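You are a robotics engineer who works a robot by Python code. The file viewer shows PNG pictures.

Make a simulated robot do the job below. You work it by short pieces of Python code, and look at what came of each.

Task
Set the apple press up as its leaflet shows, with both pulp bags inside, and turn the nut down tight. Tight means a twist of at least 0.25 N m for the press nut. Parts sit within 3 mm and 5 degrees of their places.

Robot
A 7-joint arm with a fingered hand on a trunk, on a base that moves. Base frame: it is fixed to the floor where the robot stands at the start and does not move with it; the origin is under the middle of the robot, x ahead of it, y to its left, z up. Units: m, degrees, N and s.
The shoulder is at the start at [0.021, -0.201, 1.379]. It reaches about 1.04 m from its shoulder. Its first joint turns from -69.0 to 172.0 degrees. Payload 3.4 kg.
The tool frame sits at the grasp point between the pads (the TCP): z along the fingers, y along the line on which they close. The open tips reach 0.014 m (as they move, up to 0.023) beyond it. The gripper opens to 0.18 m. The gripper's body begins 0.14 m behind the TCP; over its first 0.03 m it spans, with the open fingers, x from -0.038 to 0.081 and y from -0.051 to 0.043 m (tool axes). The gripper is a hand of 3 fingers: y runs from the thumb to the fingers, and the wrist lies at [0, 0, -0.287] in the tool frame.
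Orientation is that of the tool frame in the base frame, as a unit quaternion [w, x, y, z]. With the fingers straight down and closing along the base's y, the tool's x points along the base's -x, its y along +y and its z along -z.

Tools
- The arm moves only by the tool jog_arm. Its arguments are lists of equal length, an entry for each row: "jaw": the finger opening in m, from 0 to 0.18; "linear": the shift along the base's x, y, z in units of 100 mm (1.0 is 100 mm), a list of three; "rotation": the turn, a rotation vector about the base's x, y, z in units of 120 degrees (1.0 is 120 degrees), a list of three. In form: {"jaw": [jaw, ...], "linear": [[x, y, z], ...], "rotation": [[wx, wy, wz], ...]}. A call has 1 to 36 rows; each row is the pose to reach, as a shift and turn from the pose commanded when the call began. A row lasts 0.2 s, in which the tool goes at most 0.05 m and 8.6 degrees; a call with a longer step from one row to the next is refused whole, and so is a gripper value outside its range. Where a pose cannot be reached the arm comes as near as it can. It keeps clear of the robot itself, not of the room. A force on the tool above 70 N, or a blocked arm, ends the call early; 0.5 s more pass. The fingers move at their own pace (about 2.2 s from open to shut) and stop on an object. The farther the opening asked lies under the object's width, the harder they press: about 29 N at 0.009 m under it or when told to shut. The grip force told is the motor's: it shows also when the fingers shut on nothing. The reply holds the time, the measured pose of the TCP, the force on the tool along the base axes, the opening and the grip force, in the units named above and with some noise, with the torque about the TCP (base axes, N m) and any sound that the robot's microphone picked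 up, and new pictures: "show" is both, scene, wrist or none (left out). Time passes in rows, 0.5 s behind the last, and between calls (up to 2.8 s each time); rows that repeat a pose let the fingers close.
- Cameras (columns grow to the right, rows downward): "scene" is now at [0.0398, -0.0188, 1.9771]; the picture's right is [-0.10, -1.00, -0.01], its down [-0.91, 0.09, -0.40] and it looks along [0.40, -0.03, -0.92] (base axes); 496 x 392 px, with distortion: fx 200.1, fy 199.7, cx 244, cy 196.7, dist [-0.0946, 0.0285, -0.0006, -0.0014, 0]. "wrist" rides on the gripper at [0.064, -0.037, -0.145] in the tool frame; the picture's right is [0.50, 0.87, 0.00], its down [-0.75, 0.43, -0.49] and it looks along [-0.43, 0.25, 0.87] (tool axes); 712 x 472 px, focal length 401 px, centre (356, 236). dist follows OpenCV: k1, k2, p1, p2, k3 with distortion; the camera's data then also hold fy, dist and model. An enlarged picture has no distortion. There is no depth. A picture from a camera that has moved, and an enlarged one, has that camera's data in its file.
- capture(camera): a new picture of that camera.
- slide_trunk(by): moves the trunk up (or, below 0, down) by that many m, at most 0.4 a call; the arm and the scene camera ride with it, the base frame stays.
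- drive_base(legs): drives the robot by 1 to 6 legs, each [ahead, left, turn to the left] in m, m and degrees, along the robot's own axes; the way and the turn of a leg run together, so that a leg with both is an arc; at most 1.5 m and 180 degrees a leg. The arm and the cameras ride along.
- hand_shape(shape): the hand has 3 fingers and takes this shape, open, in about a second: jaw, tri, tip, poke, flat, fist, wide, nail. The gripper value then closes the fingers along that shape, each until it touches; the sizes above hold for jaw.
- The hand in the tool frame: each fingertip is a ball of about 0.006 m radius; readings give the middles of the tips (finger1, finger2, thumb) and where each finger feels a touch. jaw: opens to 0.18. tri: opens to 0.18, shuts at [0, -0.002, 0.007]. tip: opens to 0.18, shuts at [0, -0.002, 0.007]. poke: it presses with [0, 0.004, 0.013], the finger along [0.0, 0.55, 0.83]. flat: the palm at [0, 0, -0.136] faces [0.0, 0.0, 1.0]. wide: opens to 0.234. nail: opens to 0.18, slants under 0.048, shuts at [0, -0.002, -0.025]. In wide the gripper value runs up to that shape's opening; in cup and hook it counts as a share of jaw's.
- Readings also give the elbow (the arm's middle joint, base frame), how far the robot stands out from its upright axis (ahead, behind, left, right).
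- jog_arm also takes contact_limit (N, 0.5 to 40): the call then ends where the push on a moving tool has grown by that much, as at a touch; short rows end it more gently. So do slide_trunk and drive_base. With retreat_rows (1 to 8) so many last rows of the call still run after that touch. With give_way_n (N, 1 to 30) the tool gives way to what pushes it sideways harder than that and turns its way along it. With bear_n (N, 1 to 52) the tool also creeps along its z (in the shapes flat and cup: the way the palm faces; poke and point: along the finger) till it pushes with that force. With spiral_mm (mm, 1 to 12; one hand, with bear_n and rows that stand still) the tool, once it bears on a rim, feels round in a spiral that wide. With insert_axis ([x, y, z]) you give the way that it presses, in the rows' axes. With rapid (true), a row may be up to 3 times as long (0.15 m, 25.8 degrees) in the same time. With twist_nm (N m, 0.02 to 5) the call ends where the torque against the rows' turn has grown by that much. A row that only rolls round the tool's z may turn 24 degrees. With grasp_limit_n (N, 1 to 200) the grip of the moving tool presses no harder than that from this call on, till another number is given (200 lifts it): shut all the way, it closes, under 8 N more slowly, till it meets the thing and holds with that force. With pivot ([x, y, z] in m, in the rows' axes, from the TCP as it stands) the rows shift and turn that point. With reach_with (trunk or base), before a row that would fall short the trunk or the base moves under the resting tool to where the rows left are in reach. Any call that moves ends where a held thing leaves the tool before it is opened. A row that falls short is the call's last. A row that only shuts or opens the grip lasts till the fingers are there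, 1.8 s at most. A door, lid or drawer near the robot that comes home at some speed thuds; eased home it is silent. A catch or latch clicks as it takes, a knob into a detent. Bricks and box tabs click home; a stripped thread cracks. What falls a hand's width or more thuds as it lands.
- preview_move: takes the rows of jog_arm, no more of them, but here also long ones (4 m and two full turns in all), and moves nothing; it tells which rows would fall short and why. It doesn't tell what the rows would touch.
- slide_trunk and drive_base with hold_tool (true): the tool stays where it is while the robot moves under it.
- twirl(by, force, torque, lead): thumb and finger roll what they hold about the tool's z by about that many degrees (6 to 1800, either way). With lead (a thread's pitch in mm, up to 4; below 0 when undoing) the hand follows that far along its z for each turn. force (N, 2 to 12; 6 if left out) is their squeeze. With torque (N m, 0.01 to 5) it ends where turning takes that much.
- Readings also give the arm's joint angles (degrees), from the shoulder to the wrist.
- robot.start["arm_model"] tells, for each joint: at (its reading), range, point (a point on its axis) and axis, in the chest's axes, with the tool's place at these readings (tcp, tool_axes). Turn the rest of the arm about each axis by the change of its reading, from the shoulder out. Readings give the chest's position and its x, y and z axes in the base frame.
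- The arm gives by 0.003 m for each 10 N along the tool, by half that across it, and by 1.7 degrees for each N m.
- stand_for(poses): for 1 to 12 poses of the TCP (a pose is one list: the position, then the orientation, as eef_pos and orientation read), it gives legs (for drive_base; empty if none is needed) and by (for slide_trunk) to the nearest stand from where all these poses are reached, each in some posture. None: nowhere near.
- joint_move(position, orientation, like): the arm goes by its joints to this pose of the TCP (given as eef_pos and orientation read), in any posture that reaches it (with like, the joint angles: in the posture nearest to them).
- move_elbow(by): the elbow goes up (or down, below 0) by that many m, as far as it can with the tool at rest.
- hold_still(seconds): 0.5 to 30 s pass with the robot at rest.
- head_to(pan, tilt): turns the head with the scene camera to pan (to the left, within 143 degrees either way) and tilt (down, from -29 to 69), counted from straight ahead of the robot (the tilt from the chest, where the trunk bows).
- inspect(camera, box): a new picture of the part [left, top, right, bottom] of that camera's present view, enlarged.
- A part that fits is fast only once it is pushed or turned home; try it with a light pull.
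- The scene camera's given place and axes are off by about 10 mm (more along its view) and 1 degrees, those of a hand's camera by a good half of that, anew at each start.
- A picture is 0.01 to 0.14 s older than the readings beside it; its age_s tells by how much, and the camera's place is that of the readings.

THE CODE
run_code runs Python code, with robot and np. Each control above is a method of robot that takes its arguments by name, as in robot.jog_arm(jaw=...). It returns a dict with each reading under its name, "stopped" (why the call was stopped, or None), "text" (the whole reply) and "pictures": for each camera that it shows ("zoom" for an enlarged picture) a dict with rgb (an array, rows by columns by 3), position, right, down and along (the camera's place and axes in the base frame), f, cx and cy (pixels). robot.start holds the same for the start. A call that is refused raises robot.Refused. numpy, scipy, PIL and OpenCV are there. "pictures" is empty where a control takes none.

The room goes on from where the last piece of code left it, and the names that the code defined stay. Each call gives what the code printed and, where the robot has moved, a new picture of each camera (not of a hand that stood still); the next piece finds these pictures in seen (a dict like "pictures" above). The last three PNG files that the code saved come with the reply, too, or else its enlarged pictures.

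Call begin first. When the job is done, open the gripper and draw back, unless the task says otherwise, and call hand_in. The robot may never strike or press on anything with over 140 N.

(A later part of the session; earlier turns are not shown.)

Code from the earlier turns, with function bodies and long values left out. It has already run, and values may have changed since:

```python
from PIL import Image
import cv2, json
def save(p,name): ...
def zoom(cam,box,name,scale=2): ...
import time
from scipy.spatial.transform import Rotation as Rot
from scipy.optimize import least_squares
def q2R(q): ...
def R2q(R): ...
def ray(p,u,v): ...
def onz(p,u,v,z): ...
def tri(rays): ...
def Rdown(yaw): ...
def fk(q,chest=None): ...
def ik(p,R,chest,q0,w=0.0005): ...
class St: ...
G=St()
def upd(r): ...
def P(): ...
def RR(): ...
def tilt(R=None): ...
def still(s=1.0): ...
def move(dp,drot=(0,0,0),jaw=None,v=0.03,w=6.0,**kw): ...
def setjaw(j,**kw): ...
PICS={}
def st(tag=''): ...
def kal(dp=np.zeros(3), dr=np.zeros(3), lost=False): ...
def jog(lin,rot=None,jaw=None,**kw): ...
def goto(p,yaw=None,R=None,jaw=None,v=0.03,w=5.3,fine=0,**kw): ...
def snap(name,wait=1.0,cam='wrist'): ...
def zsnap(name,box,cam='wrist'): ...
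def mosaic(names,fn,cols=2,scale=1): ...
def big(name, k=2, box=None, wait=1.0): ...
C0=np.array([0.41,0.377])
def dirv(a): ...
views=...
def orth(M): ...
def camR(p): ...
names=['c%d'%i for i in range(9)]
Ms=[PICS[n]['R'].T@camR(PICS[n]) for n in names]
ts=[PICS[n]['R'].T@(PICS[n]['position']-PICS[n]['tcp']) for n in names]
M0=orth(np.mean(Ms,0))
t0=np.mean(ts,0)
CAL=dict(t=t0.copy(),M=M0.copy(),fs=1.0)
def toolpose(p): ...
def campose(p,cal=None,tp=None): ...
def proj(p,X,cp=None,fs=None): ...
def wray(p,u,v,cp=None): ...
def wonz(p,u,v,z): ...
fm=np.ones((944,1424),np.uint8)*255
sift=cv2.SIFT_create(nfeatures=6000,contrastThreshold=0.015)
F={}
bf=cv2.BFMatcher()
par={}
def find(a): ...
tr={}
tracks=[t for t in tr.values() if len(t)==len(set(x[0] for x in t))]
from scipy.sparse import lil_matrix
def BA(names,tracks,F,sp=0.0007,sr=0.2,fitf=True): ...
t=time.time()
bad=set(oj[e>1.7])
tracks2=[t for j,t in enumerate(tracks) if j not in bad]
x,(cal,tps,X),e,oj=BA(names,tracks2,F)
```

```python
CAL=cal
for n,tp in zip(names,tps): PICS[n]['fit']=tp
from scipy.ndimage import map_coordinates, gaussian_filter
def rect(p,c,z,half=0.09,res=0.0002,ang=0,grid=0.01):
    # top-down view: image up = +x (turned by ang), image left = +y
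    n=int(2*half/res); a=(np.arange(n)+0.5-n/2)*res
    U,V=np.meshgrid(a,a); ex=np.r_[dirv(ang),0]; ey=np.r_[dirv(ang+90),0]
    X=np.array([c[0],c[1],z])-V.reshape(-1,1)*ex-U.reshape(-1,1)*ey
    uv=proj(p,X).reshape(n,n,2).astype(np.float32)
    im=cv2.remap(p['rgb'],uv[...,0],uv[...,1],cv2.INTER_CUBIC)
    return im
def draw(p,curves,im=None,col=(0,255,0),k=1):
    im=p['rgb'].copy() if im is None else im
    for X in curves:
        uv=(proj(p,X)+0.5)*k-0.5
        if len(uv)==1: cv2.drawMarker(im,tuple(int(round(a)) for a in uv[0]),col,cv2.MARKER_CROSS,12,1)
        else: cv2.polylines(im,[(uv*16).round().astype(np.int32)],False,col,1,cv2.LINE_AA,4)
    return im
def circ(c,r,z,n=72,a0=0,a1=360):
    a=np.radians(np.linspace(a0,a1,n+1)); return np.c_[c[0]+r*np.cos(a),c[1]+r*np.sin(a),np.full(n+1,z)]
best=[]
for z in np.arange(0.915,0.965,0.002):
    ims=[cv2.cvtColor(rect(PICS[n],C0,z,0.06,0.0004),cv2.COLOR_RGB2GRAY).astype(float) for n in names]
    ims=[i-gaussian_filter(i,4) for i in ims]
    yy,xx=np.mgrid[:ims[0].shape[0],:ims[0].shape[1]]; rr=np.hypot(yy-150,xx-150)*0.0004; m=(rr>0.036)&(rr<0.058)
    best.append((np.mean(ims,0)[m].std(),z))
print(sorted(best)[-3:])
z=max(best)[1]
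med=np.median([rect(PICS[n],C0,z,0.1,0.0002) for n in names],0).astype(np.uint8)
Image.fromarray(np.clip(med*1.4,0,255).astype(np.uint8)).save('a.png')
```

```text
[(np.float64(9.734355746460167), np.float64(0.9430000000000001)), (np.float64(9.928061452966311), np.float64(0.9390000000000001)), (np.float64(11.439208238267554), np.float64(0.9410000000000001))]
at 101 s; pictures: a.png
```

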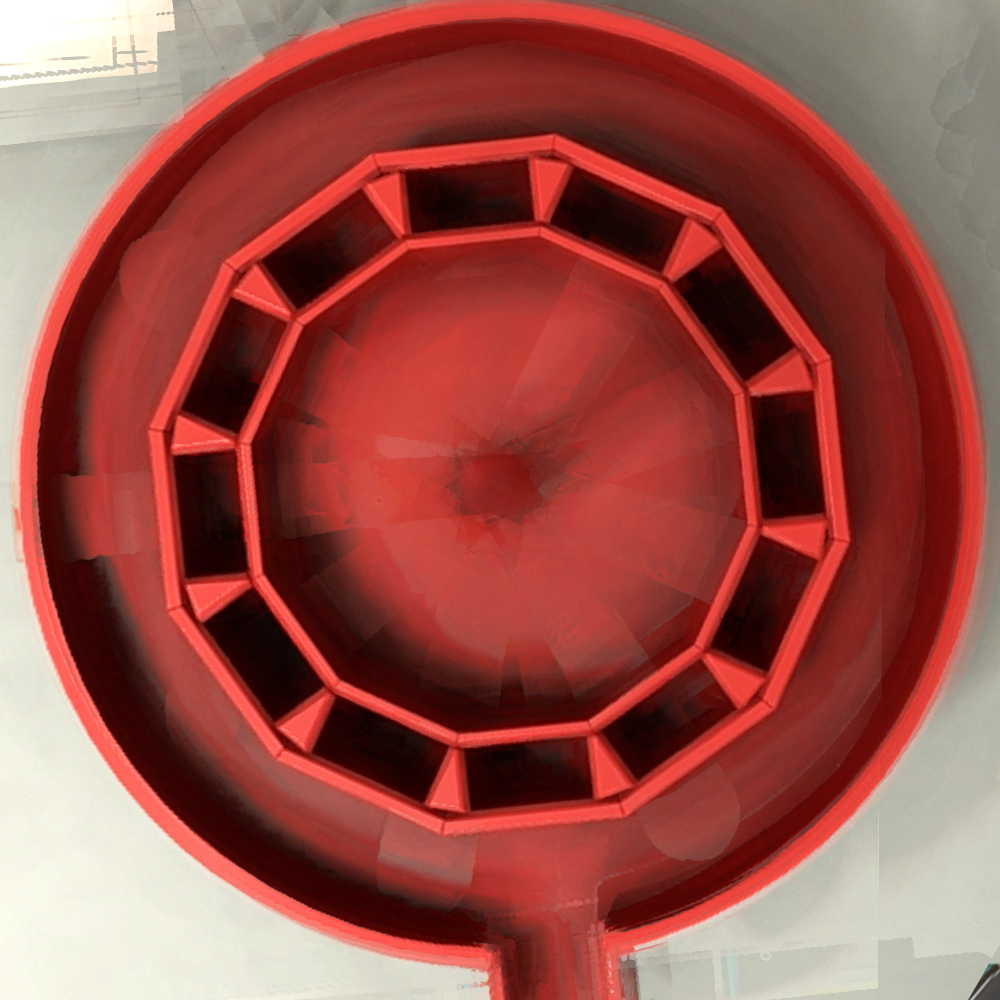

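```python
def chan(p,ch='gray',sig=0.8):
    key='_'+ch+str(sig)
    if key not in p:
        a=p['rgb'].astype(np.float32)
        g={'gray':lambda:a.mean(2),'r':lambda:a[...,0],'g':lambda:a[...,1],'b':lambda:a[...,2],'rg':lambda:a[...,0]-a[...,1],'rb':lambda:a[...,0]-a[...,2],'gb':lambda:a[...,1]-a[...,2],'rgb':lambda:a}[ch]()
        p[key]=cv2.GaussianBlur(g,(0,0),sig)
    return p[key]
def edges(p,X,N,pol,rng,ch='gray',thr=2.0,cp=None,sig=0.8):
    # X points, N 3D outward normals (only for the side), pol +1: brighter along N, -1 darker, 0 any
    uv=proj(p,X[0],cp); uv2=proj(p,X[0]+X[1]*1e-4,cp); tn=uv2-uv; tn/=np.linalg.norm(tn,axis=1,keepdims=True)+1e-12
    n=np.c_[tn[:,1],-tn[:,0]]; sg=np.sign(((proj(p,X[0]+N*1e-4,cp)-uv)*n).sum(1)); sg[sg==0]=1; n*=sg[:,None]
    s=np.arange(-rng,rng+0.01,0.25); g=chan(p,ch,sig); H,W=g.shape[:2]
    q=(uv[:,None,:]+s[None,:,None]*n[:,None,:])
    def samp(q): return cv2.remap(g,q[...,0].astype(np.float32),q[...,1].astype(np.float32),cv2.INTER_CUBIC,borderMode=cv2.BORDER_REPLICATE)
    d=sum(samp(q+0.5*n[:,None,:]+k*tn[:,None,:])-samp(q-0.5*n[:,None,:]+k*tn[:,None,:]) for k in (-1.5,0,1.5))/3
    if d.ndim==3: d=np.linalg.norm(d,axis=2)/1.7
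    else:
        pol=np.broadcast_to(pol,(len(uv),))[:,None]; d=np.where(pol==0,np.abs(d),d*pol)
    dw=d*np.exp(-0.5*(s/(rng*1.0))**2); i=dw.argmax(1); ar=np.arange(len(uv))
    ok=(d[ar,i]>thr)&(i>0)&(i<len(s)-1)&(uv[:,0]>rng+2)&(uv[:,0]<W-rng-2)&(uv[:,1]>rng+2)&(uv[:,1]<H-rng-2)
    if 'mask' in p: ok&=p['mask'][np.clip(uv[:,1].astype(int),0,H-1),np.clip(uv[:,0].astype(int),0,W-1)]>0
    w=np.clip(d-0.75*d[ar,i][:,None],0,None)*(np.abs(s[None]-s[i][:,None])<1.6); off=(w*s).sum(1)/(w.sum(1)+1e-9)
    return uv+off[:,None]*n,n,ok
def efit(model,x0,views,rngs=(8,4,2.5,2),prior=None,ch='gray',thr=2.0,sc=0.5,verbose=True,sig=0.8,cpf=None):
    # model(x,p)->(pts,tangents,normals,polarity); x in mm/deg
    x=np.array(x0,float); x0=x.copy()
    for rng in rngs:
        obs=[]
        for p in views:
            X,T,N,pol=model(x,p); obs.append(edges(p,(X,T),N,pol,rng,ch,thr,cpf(x,p) if cpf else None,sig))
        def res(x):
            o=[((proj(p,model(x,p)[0],cpf(x,p) if cpf else None)-e)*n).sum(1)[ok] for p,(e,n,ok) in zip(views,obs)]
            o=np.concatenate(o); c=max(sc,rng/6)
            o=np.sign(o)*np.sqrt(2*np.log1p((o/c)**2/2))
            return np.r_[o,(x-x0)/np.array(prior)] if prior is not None else o
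        s=least_squares(res,x,diff_step=None,x_scale=1.0,max_nfev=40); x=s.x
    r=np.concatenate([((proj(p,model(x,p)[0],cpf(x,p) if cpf else None)-e)*n).sum(1)[ok] for p,(e,n,ok) in zip(views,obs)])
    G.fitq=(len(r),sum(len(o[2]) for o in obs),float(np.median(np.abs(r))) if len(r) else 9,float((np.abs(r)<1).mean()) if len(r) else 0)
    if verbose: print('fit',x.round(2),'n %d/%d med %.2f in %.2f'%G.fitq)
    return x
def mcirc(c,r,z,pol,n=90):
    a=np.linspace(0,2*np.pi,n,endpoint=False); N=np.c_[np.cos(a),np.sin(a),0*a]
    return np.array([c[0],c[1],z])/1000+N*r/1000,np.c_[-np.sin(a),np.cos(a),0*a],N,np.full(n,pol)
def mline(a,b,N,pol,n=8,m=0.1):
    a=np.array(a,float)/1000;b=np.array(b,float)/1000; s=np.linspace(m,1-m,n)[:,None]
    return a+(b-a)*s,np.tile((b-a)/np.linalg.norm(b-a),(n,1)),np.tile(np.array(N,float),(n,1)),np.full(n,pol)
def cat(L): return tuple(np.concatenate([l[i] for l in L]) for i in range(4))
def mpress(x,p=None):
    cx,cy,z,ang,a0,a1,a2,a3,w=x[:9]; L=[]; c=np.array([cx,cy,z])
    for k in range(12):
        er=np.r_[dirv(ang+30*k),0]; et=np.r_[dirv(ang+30*k+90),0]
        for a,pol,h in ((a0,1,12),(a1,-1,11),(a2,1,11),(a3,-1,16)):
            L.append(mline(c+er*a-et*h,c+er*a+et*h,er,pol,6))
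        for s in (-1,1): L.append(mline(c+er*a1+et*s*w,c+er*a2+et*s*w,et*s,1,3,0.25))
    return cat(L)
for n in names: PICS[n]['mask']=fm
V=[PICS[n] for n in names]
xp=efit(mpress,[413,377.2,941,6,48.5,51.5,64.5,67.5,12.5],V,rngs=(3,2.5,2),ch='r')
xr=efit(lambda x,p:mcirc(x[:2],x[3],x[2],-1),[413,377.2,1087,4.2],V,rngs=(8,5,3,2))
xo=efit(lambda x,p:mcirc(x[:2],x[3],x[2],-1),[413,377.2,937,95],V,rngs=(8,5,3,2),ch='rg')
ims=[]
for n in ['c2','c6']:
    p=PICS[n]; im=cv2.resize(p['rgb'],None,fx=2,fy=2,interpolation=cv2.INTER_CUBIC)
    X=mpress(xp)[0]
    for u,v in (proj(p,X)+0.5)*2-0.5: cv2.circle(im,(int(u*16),int(v*16)),16,(0,255,0),-1,cv2.LINE_AA,4)
    draw(p,[circ(xr[:2]/1000,xr[3]/1000,xr[2]/1000),circ(xo[:2]/1000,xo[3]/1000,xo[2]/1000)],im,k=2)
    ims.append(im[0:900,950:1900])
mosaic(ims,'a.png')
```

```text
fit [413.04 377.17 940.74   5.86  48.74  51.62  64.49  68.56  12.49] n 3156/3240 med 0.29 in 0.96
fit [ 413.16  377.08 1091.63    4.25] n 630/810 med 0.40 in 0.86
fit [413.16 377.14 936.33  98.12] n 755/810 med 0.19 in 0.99
at 101 s; pictures: a.png
```

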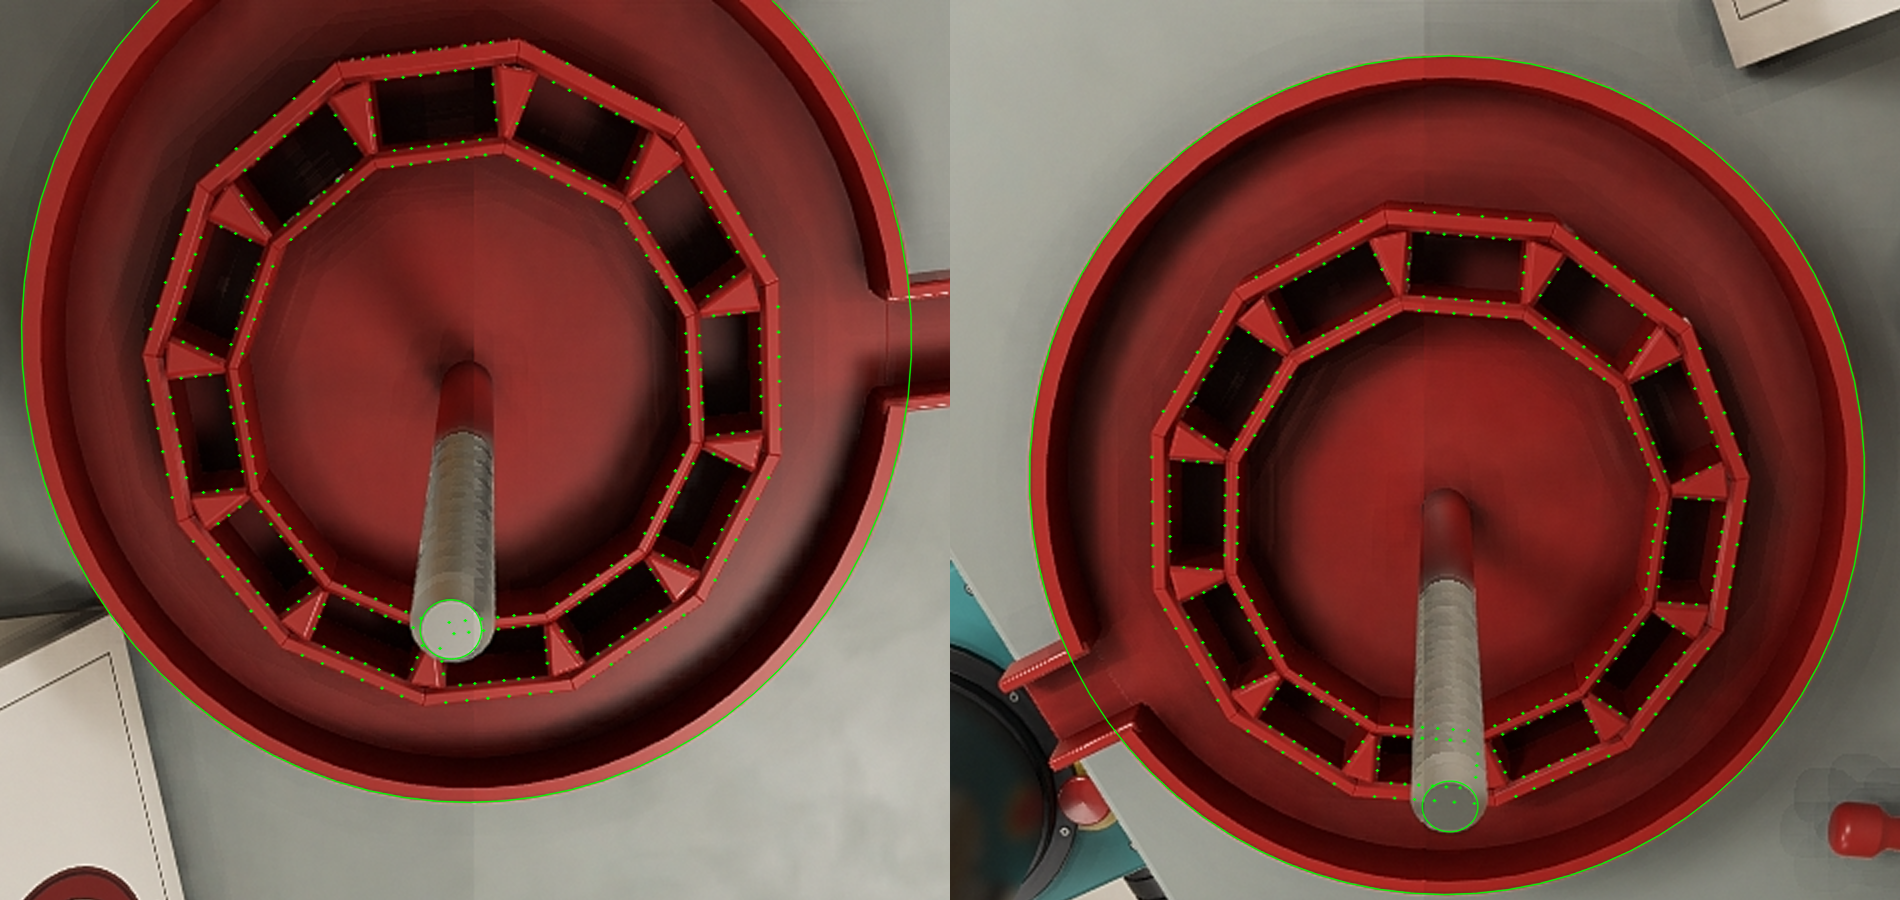

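```python
views=[('t1',[0.43,0.10,1.15],270),('t2',[0.46,0.03,1.15],225),('t3',[0.50,-0.12,1.15],200),('t4',[0.46,-0.2,1.15],130),('t5',[0.44,-0.2,1.15],60),('t6',[0.45,-0.03,1.15],20),('t7',[0.52,-0.15,1.15],-25),('t8',[0.52,0.02,1.15],-25)]
goto([0.42,0.25,1.19],280)
for n,p,y in views:
    goto(p,y); big(n,wait=1.5)['mask']=fm; st(n)
    if G.r['stopped']: break
mosaic([v[0] for v in views[:4]],'a.png',cols=2,scale=0.65)
mosaic([v[0] for v in views[4:]],'b.png',cols=2,scale=0.65)
```

```text
t1 p [0.4314 0.1009 1.1516] yaw 269.8 tilt [0.08 0.24] F [0.01, 0.05, 0.0] T [0.02, 0.01, -0.02] gap 0.18 gf 0.0 q [90, 48, -82, 114, -87, 98, -109]  
t2 p [0.4595 0.0301 1.149 ] yaw 225.2 tilt [-0.41  0.08] F [-0.44, 0.09, 0.02] T [0.03, 0.01, -0.01] gap 0.18 gf 0.0 q [89, 57, -81, 110, -87, 98, -76]  
t3 p [ 0.4989 -0.1212  1.1494] yaw 200.0 tilt [-0.02  0.11] F [-0.16, 0.05, -0.17] T [0.0, 0.0, -0.02] gap 0.18 gf 0.0 q [86, 72, -78, 101, -90, 98, -76]  
t4 p [ 0.4608 -0.1998  1.1503] yaw 129.9 tilt [-0.3  -0.11] F [0.08, 0.07, 0.13] T [0.01, 0.0, 0.01] gap 0.18 gf 0.0 q [83, 83, -75, 103, -89, 98, -15]  
t5 p [ 0.4395 -0.1985  1.1504] yaw 60.3 tilt [-0.31  0.08] F [0.22, -0.12, 0.09] T [-0.01, 0.03, 0.04] gap 0.18 gf 0.1 q [80, 86, -72, 106, -89, 98, 56]  
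t6 p [ 0.4489 -0.0292  1.1495] yaw 19.7 tilt [-0.39 -0.42] F [-0.21, -0.1, 0.2] T [0.01, 0.01, 0.0] gap 0.18 gf 0.1 q [82, 66, -75, 113, -90, 99, 122]  
t7 p [ 0.52   -0.1502  1.1485] yaw -25.0 tilt [-0.05 -0.22] F [0.06, 0.03, 0.23] T [0.01, 0.0, 0.02] gap 0.18 gf 0.1 q [80, 72, -73, 95, -93, 99, 144]  
t8 p [0.5206 0.0199 1.1512] yaw -25.0 tilt [-0.09  0.14] F [-0.07, 0.02, 0.11] T [0.01, 0.02, 0.02] gap 0.18 gf 0.1 q [84, 54, -76, 99, -92, 100, 166]
at 140 s; pictures: scene, wrist, a.png, b.png
```

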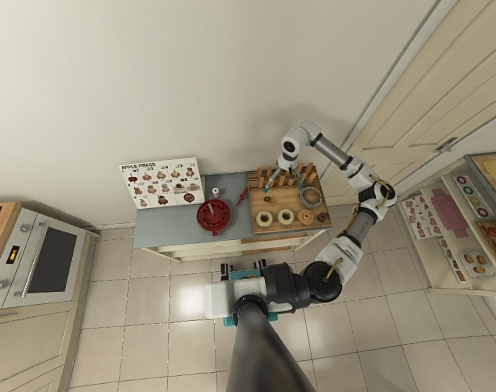

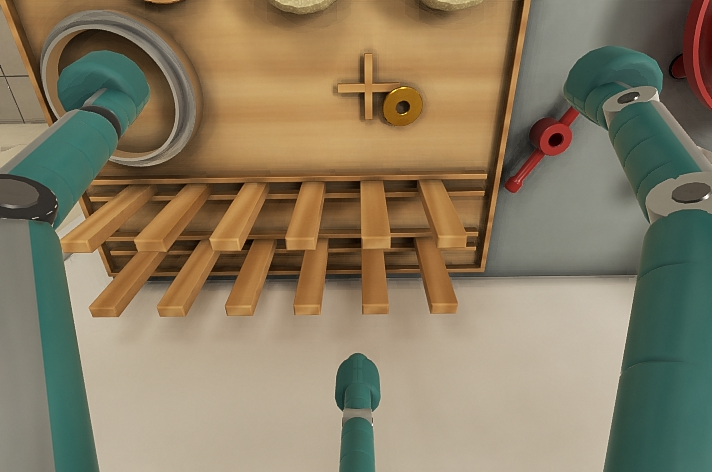

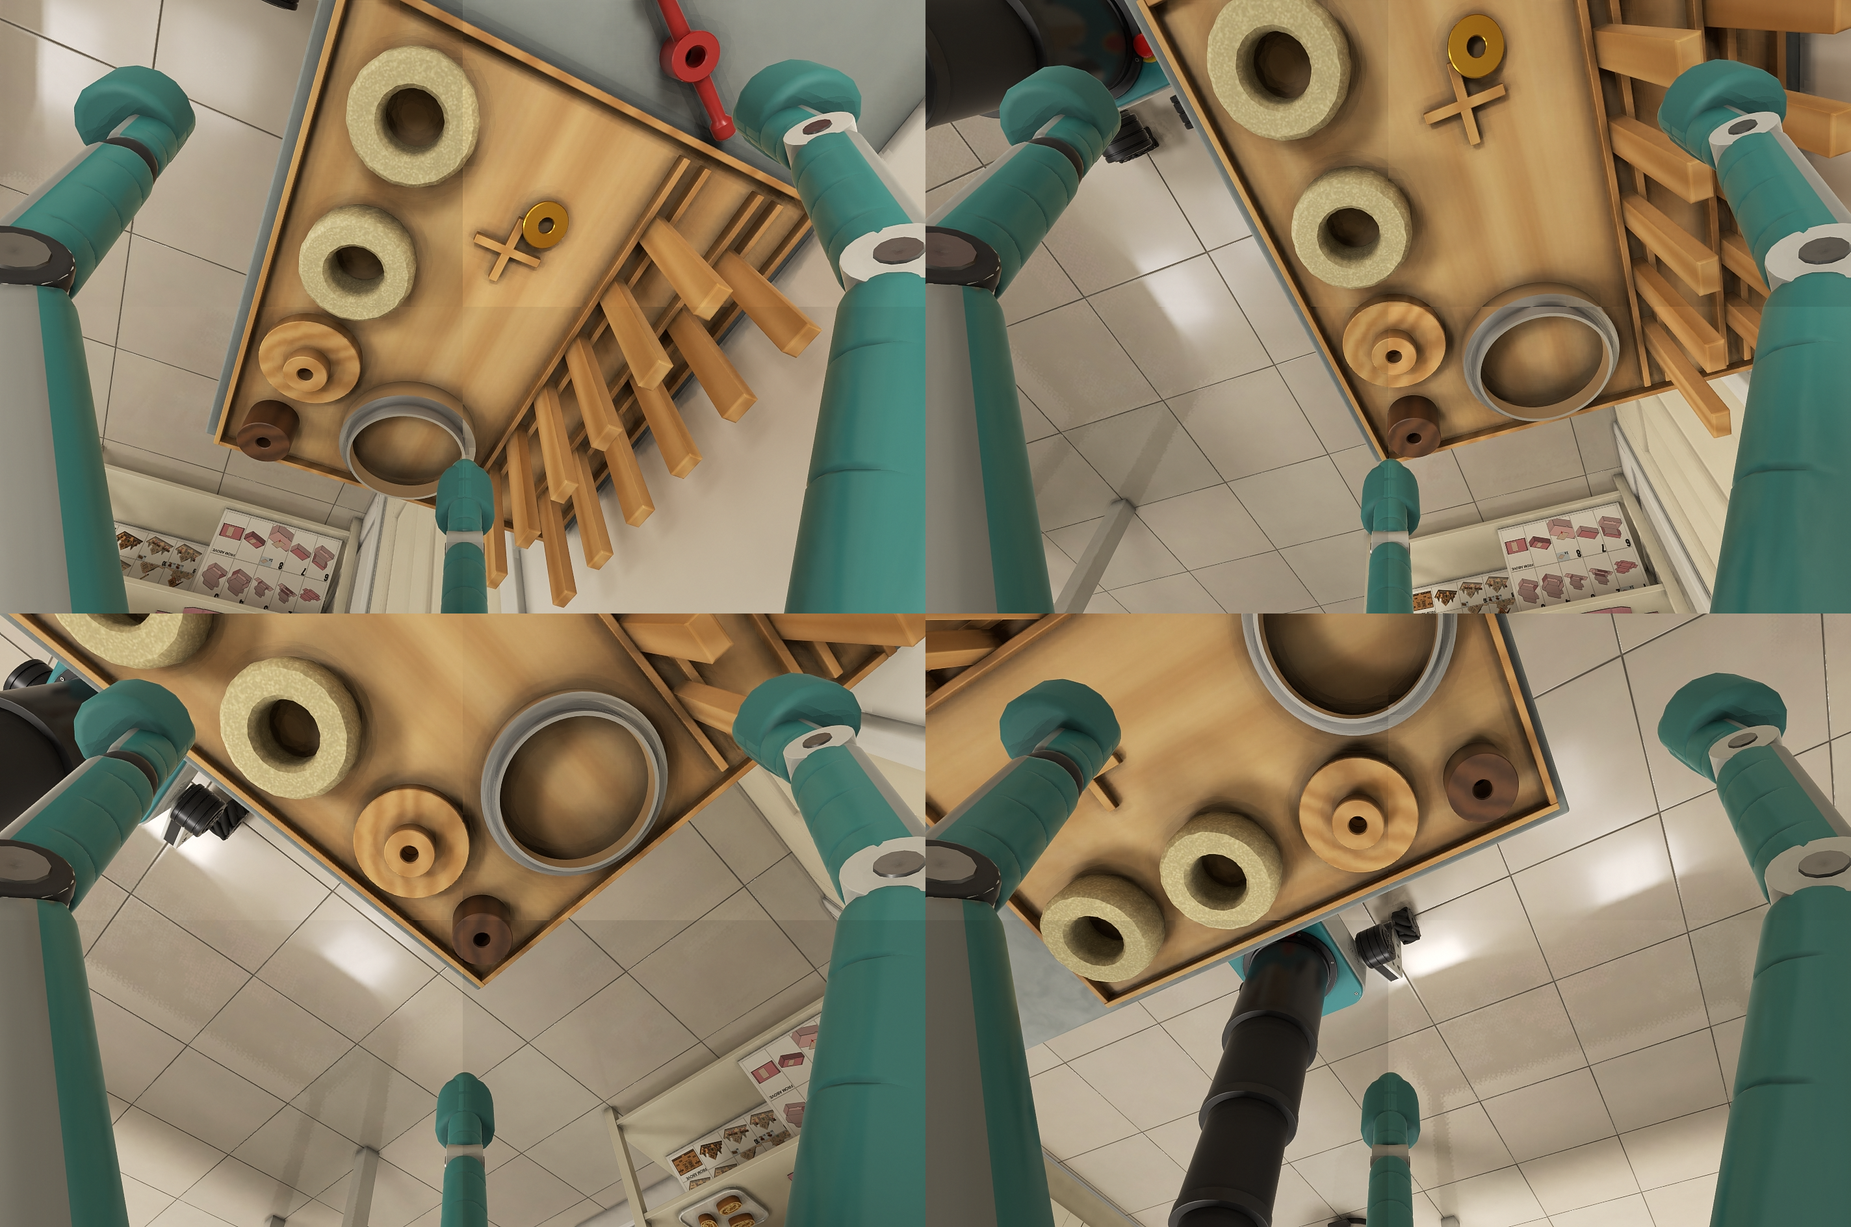

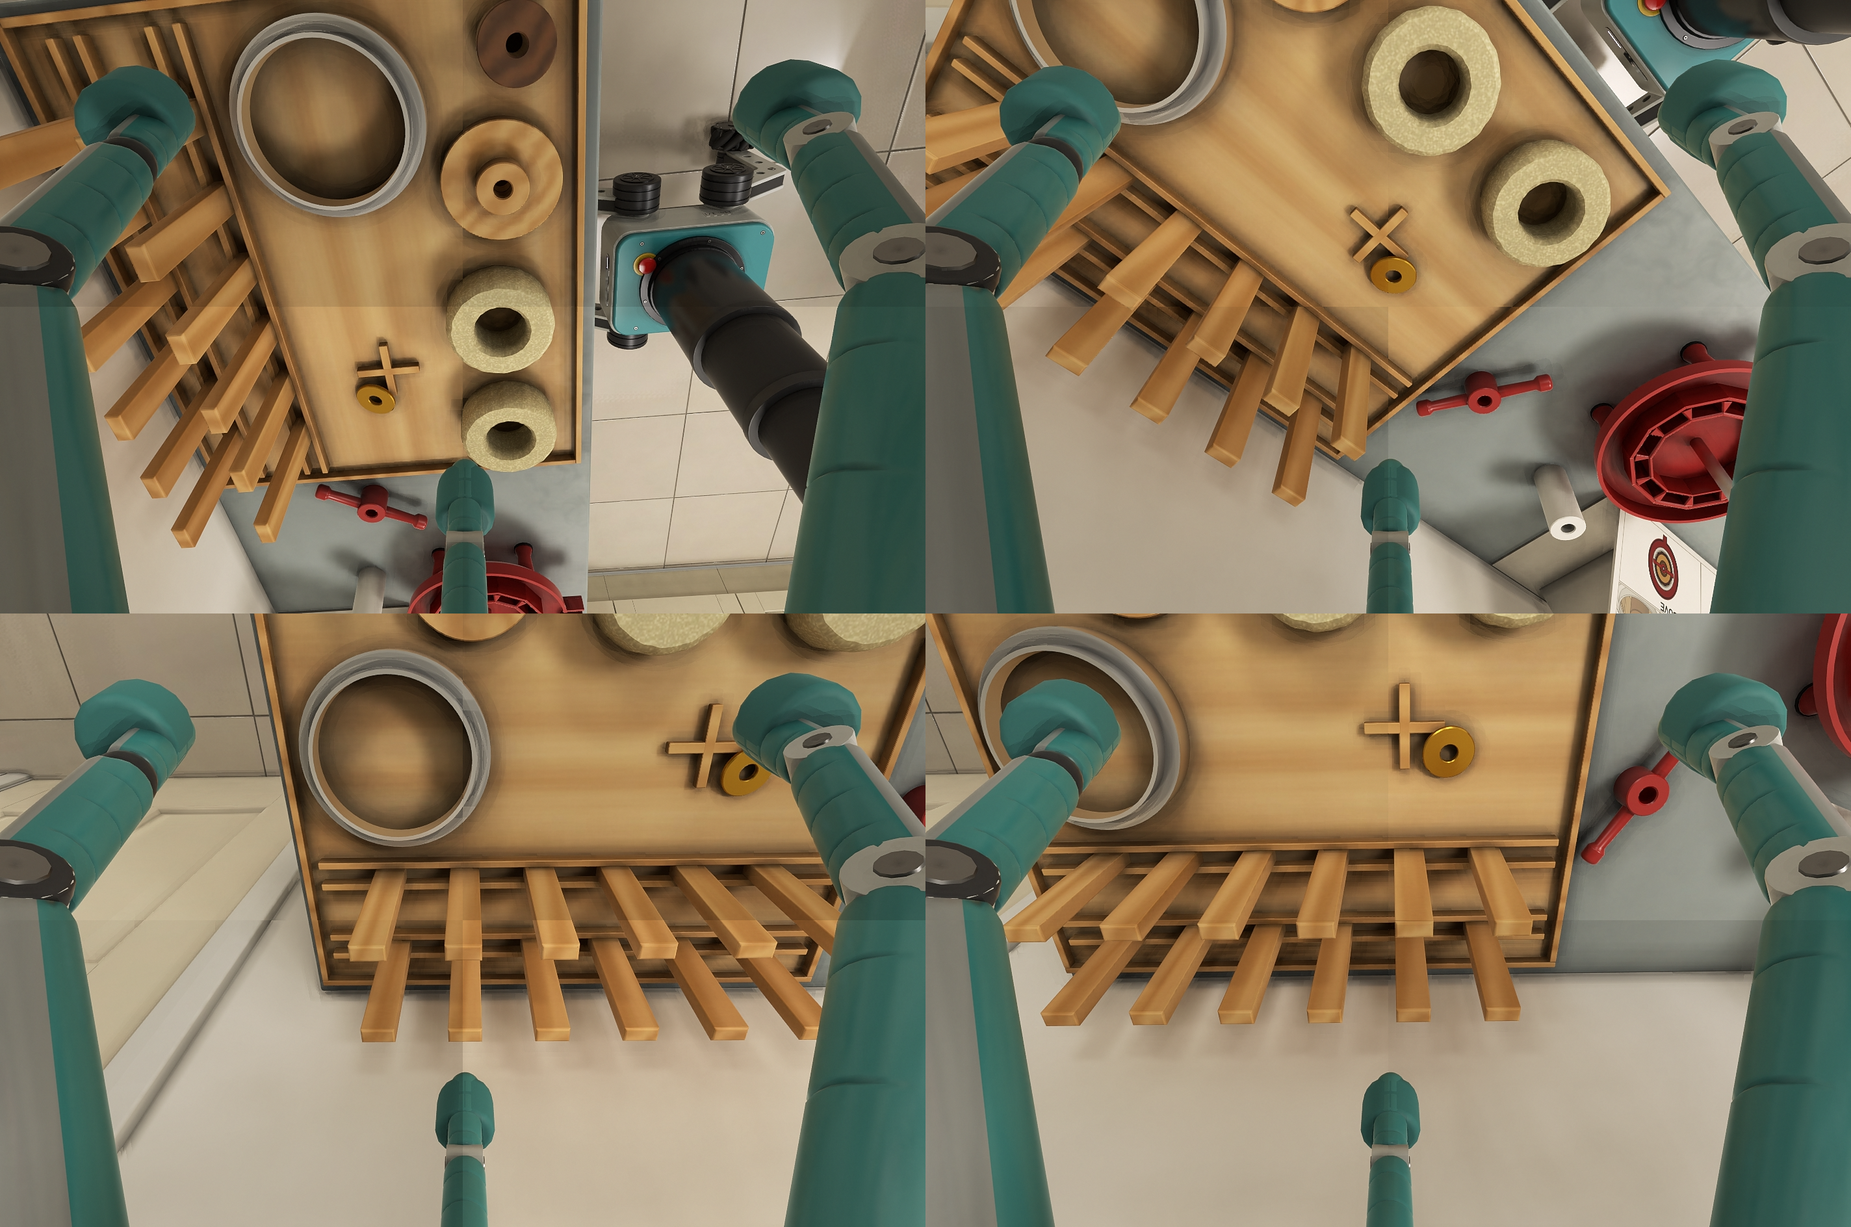

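```python
def toolpose(p):
    if 'fit' in p: return p['fit']
    R=camR(p)@M0.T; t=p['position']-R@t0
    if 'ep' in p and np.linalg.norm(p['ep']-t)<0.003: t=(t+p['ep'])/2
    return t,R
def mpx(n,u,v):
    k=int(n[1])-1; k%=4
    return wray(PICS[n],(u-(k%2)*925.6)/0.65,(v-(k//2)*613.6)/0.65)
obs=dict(bag1=[('t1',411,121),('t2',1274,68),('t4',1097,932),('t5',508,435),('t6',1551,210)],
 bag2=[('t1',355,268),('t2',1350,233),('t3',286,733),('t4',1217,878),('t5',501,330),('t6',1430,86)],
 plate=[('t1',304,374),('t2',1393,356),('t3',409,853),('t4',1358,824),('t5',503,189)],
 block=[('t1',262,442),('t2',1412,438),('t3',482,939),('t4',1481,789),('t5',518,43)],
 washer=[('t1',546,225),('t2',1476,46),('t5',375,400),('t6',1393,276),('t8',1448,753)],
 hoop=[('t2',1541,360),('t3',577,786),('t5',331,119),('t7',391,752)])
EST={}
for k,o in obs.items():
    X,e=tri([mpx(*a) for a in o]); EST[k]=X; print(k,X,np.round(np.array(e)*1000,1))
p=zoom('wrist',[325,45,443,135],'a.png')
p=zoom('wrist',[340,170,480,320],'b.png')
p=zoom('wrist',[60,10,240,180],'c.png')
```

```text
bag1 [0.3958 0.0895 0.918 ] [1.3 1.9 3.5 1.2 2.4]
bag2 [ 0.4087 -0.0345  0.9199] [1.8 0.3 0.5 1.  0.9 1.7]
plate [ 0.4111 -0.1557  0.9173] [0.8 0.9 1.3 0.2 0.1]
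block [ 0.4055 -0.2515  0.9205] [0.7 1.6 1.7 1.7 1. ]
washer [0.5278 0.0653 0.8941] [0.9 0.5 0.6 0.3 0.7]
hoop [ 0.5377 -0.2034  0.9012] [2.2 4.4 1.8 3.2]
at 140 s; pictures: a.png, b.png, c.png
```

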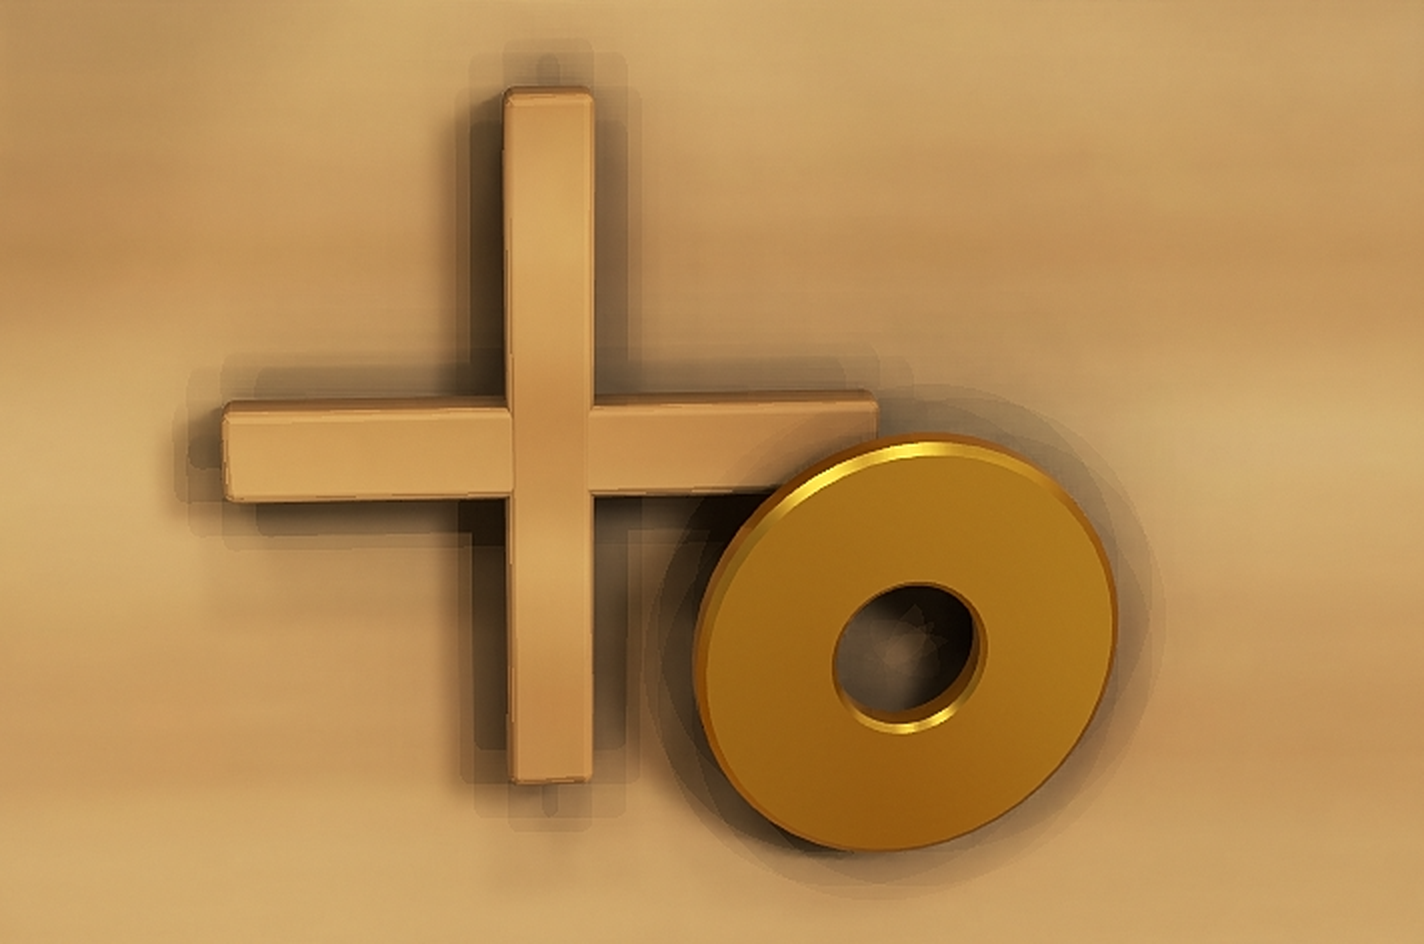

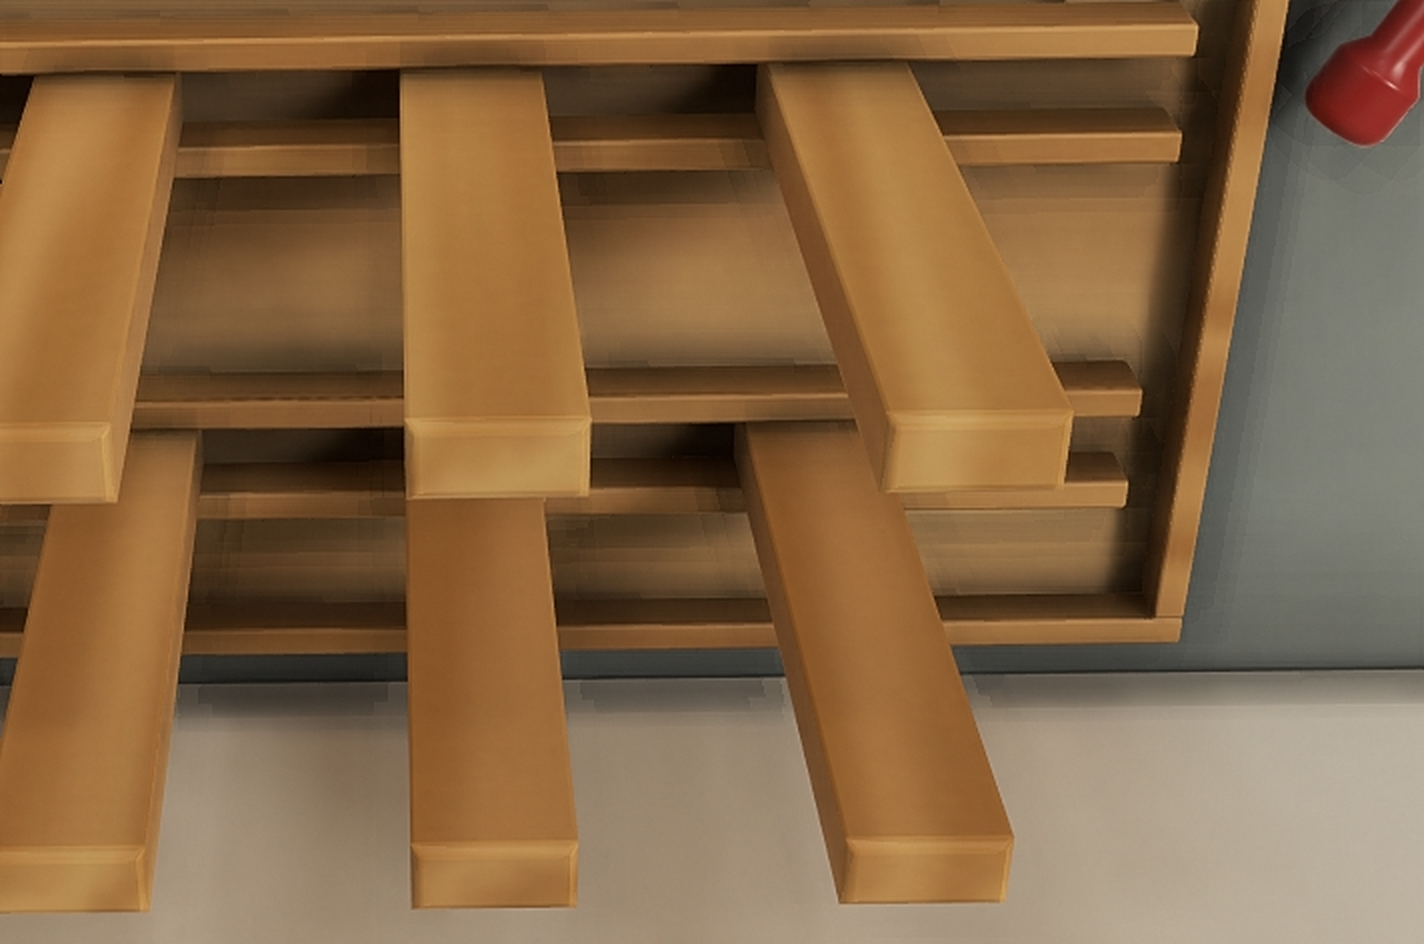

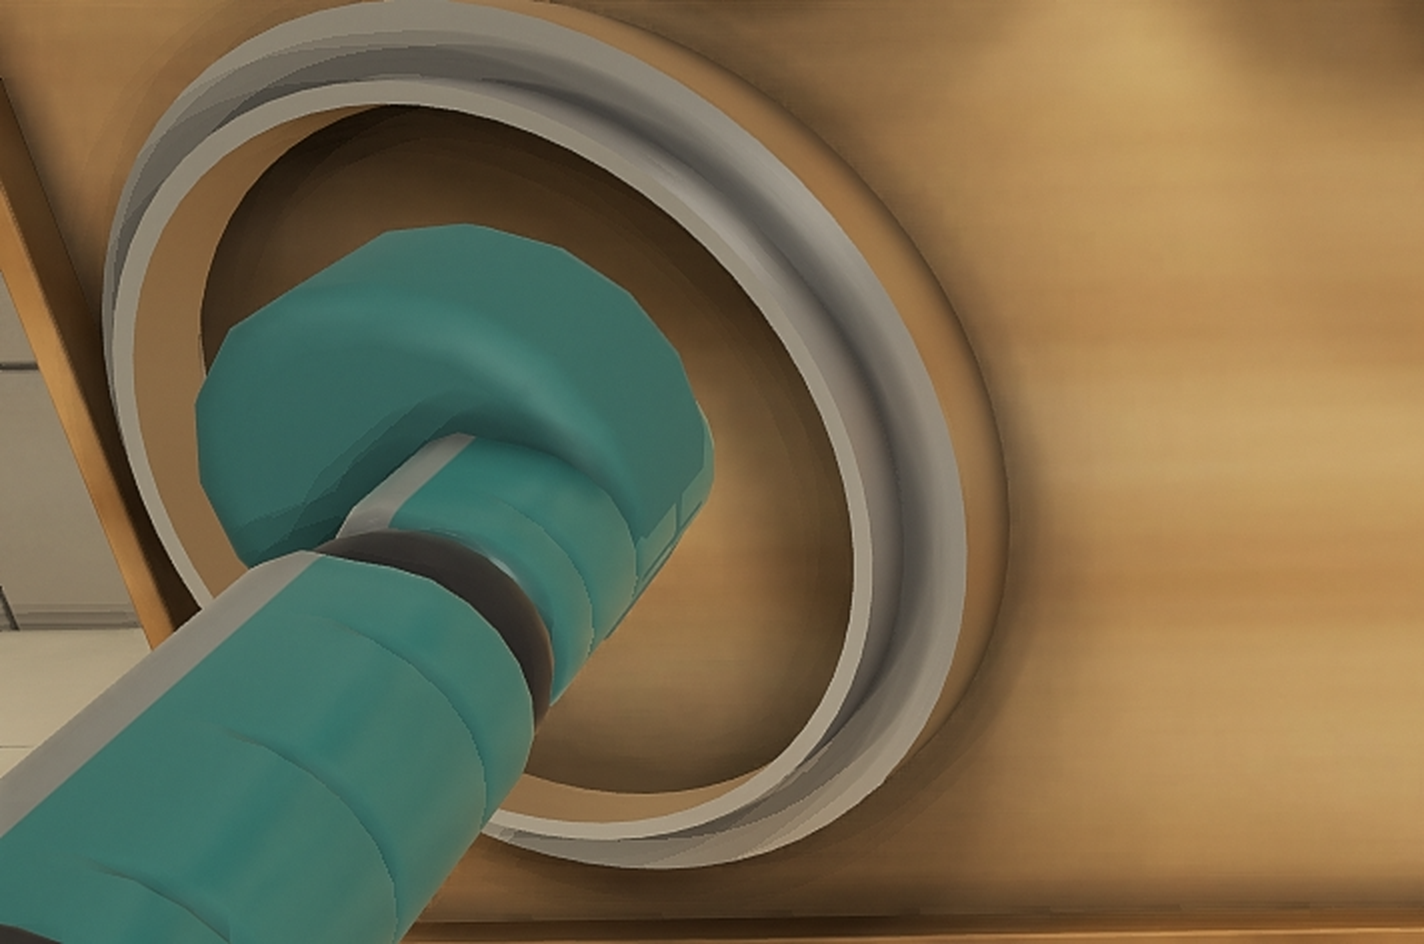

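```python
T={n:PICS[n] for n in ['t%d'%i for i in range(1,9)]}
def fitc(c,z,r,pol,vs,ch='gray',rngs=(10,6,3,2),thr=2):
    return efit(lambda x,p:mcirc(x[:2],x[3],x[2],pol),[c[0],c[1],z,r],[PICS[v] for v in vs],rngs=rngs,ch=ch,thr=thr)
ims=[]
for k,z in (('bag1',0.918),('bag2',0.919),('plate',0.9173),('block',0.9205),('hoop',0.912),('washer',0.894)):
    vs=[a[0] for a in obs[k]]
    im=np.median([rect(PICS[v],EST[k],z,0.08,0.00032) for v in vs],0).astype(np.uint8)
    for i in range(0,501,int(0.01/0.00032*4)): pass
    for rr in range(10,80,10): cv2.circle(im,(250,250),int(rr/0.32),(0,255,255) if rr==50 else (0,0,255),1)
    ims.append(im)
mosaic(ims,'a.png',cols=3)
```

```text
at 140 s; pictures: a.png
```

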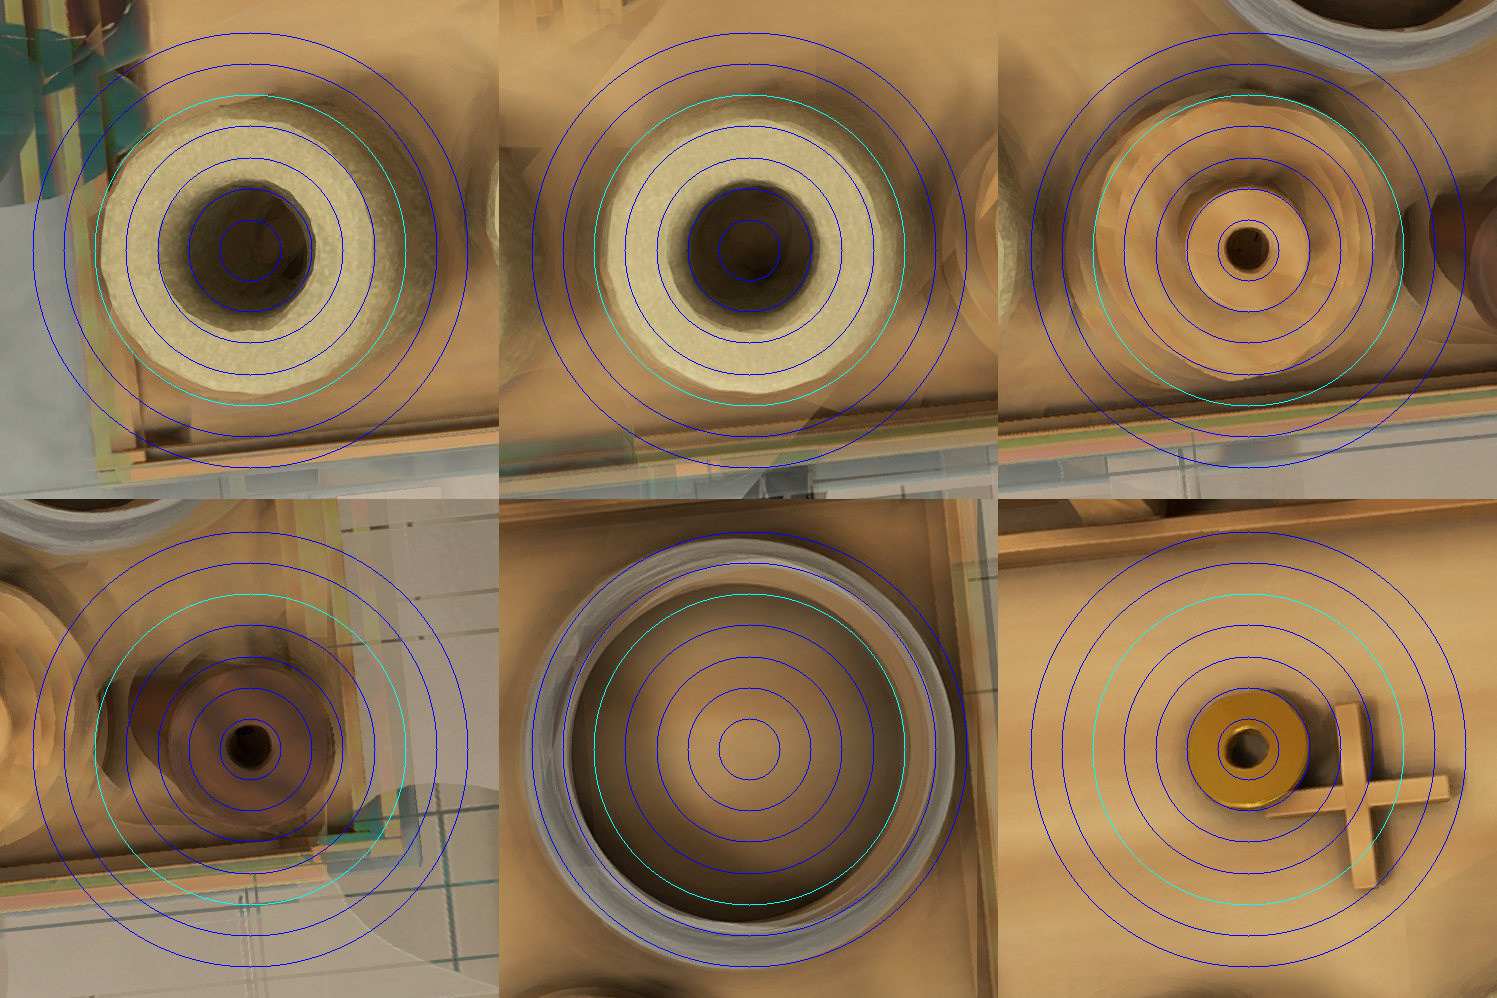

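```python
def marc(c,r,z,p,side,pol,n=24,span=65):
    o=campose(p)[0]*1000; a0=np.arctan2(o[1]-c[1],o[0]-c[0])+(np.pi if side=='far' else 0)
    a=a0+np.radians(np.linspace(-span,span,n)); N=np.c_[np.cos(a),np.sin(a),0*a]
    return np.array([c[0],c[1],z])/1000+N*r/1000,np.c_[-np.sin(a),np.cos(a),0*a],N,np.full(n,pol)
def vs(k): return [PICS[a[0]] for a in obs[k]]
R_={}
for k in ('bag1','bag2'):
    print(k); R_[k]=efit(lambda x,p:cat([marc(x[:2],x[3],x[2],p,'far',-1,span=90),marc(x[:2],x[4],x[2],p,'near',1,span=70)]),list(EST[k]*1000)+[44,23],vs(k),rngs=(10,6,4,3),ch='g',sig=1.5)
    efit(lambda x,p:marc(R_[k][:2],44,x[0],p,'near',0,span=50),[888],vs(k),rngs=(10,6,4,3),ch='rgb',sig=1.2)
print('plate'); R_['plate']=efit(lambda x,p:cat([mcirc(x[:2],x[3],x[2],1,30),marc(x[:2],x[4],x[2],p,'near',-1,span=80),marc(x[:2],x[6],x[5],p,'far',-1,span=100)]),list(EST['plate']*1000)+[7.5,20,897,49],vs('plate'),rngs=(10,6,3,2),ch='r')
print('block'); R_['block']=efit(lambda x,p:cat([mcirc(x[:2],x[3],x[2],1,30),marc(x[:2],x[4],x[2],p,'far',1,span=80),marc(x[:2],x[4],x[5],p,'near',1,span=60)]),list(EST['block']*1000)+[7.5,27,885],vs('block'),rngs=(10,6,3,2),ch='r')
print('hoop'); R_['hoop']=efit(lambda x,p:cat([mcirc(x[:2],x[3],x[2],1)]),[537.5,-201.5,914,58],vs('hoop')+[PICS['t4'],PICS['t6']],rngs=(10,6,3,2),ch='b')
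print('sleeve'); R_['sleeve']=efit(lambda x,p:cat([mcirc(x[:2],x[3],x[2],1,30),marc(x[:2],x[4],x[2],p,'far',-1,span=90),marc(x[:2],x[4],x[5],p,'near',0,span=50)]),[558,373,948,7.2,18,878],[PICS[n] for n in ('c0','c1','c2','c6','c7','c8')],rngs=(12,6,3,2))
print('nut'); R_['nut']=efit(lambda x,p:cat([mcirc(x[:2],x[3],x[2],1,30),marc(x[:2],x[4],x[2],p,'far',-1,span=50)]),[541,219,902,7,16],[PICS[n] for n in ('c0','c1','c6','c7','c8','t1','t6','t8')],rngs=(10,6,3,2),ch='rg')
def crop(p,c,curves,w=130,k=2):
    u,v=proj(p,c)[0]; im=cv2.resize(p['rgb'],None,fx=k,fy=k,interpolation=cv2.INTER_CUBIC); draw(p,curves,im,k=k)
    return cv2.getRectSubPix(im,(2*w*k,2*w*k),(float(u*k),float(v*k)))
def C(x,r,z): return circ(np.array(x[:2])/1000,r/1000,z/1000)
b=R_['bag2'];pl=R_['plate'];bl=R_['block'];h=R_['hoop'];s=R_['sleeve'];nu=R_['nut']
mosaic([crop(PICS['t2'],b[:3]/1000,[C(b,b[3],b[2]),C(b,b[4],b[2])]),crop(PICS['t2'],pl[:3]/1000,[C(pl,pl[3],pl[2]),C(pl,pl[4],pl[2]),C(pl,pl[6],pl[5])]),crop(PICS['t2'],bl[:3]/1000,[C(bl,bl[3],bl[2]),C(bl,bl[4],bl[2]),C(bl,bl[4],bl[5])]),crop(PICS['t2'],h[:3]/1000,[C(h,h[3],h[2])]),crop(PICS['c8'],s[:3]/1000,[C(s,s[3],s[2]),C(s,s[4],s[2]),C(s,s[4],s[5])]),crop(PICS['c8'],nu[:3]/1000,[C(nu,nu[3],nu[2]),C(nu,nu[4],nu[2])])],'a.png',cols=3)
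```

```text
bag1
fit [396.13  88.62 924.12  44.7   22.75] n 229/240 med 0.46 in 0.81
fit [891.33] n 107/120 med 0.80 in 0.57
bag2
fit [408.8  -35.07 922.85  45.02  22.43] n 283/288 med 0.60 in 0.67
fit [890.14] n 134/144 med 0.93 in 0.53
plate
fit [ 411.17 -155.46  917.8     7.05   19.72  902.29   46.6 ] n 390/390 med 0.52 in 0.75
block
fit [ 406.13 -251.19  921.55    7.19   25.63  887.54] n 342/390 med 0.65 in 0.66
hoop
fit [ 536.42 -200.26  923.68   55.76] n 439/540 med 0.47 in 0.64
sleeve
fit [561.12 374.97 945.53   7.    18.06 877.64] n 467/468 med 0.19 in 0.97
nut
fit [544.47 219.22 904.57   6.74  15.66] n 407/432 med 0.43 in 0.81
at 140 s; pictures: a.png
```

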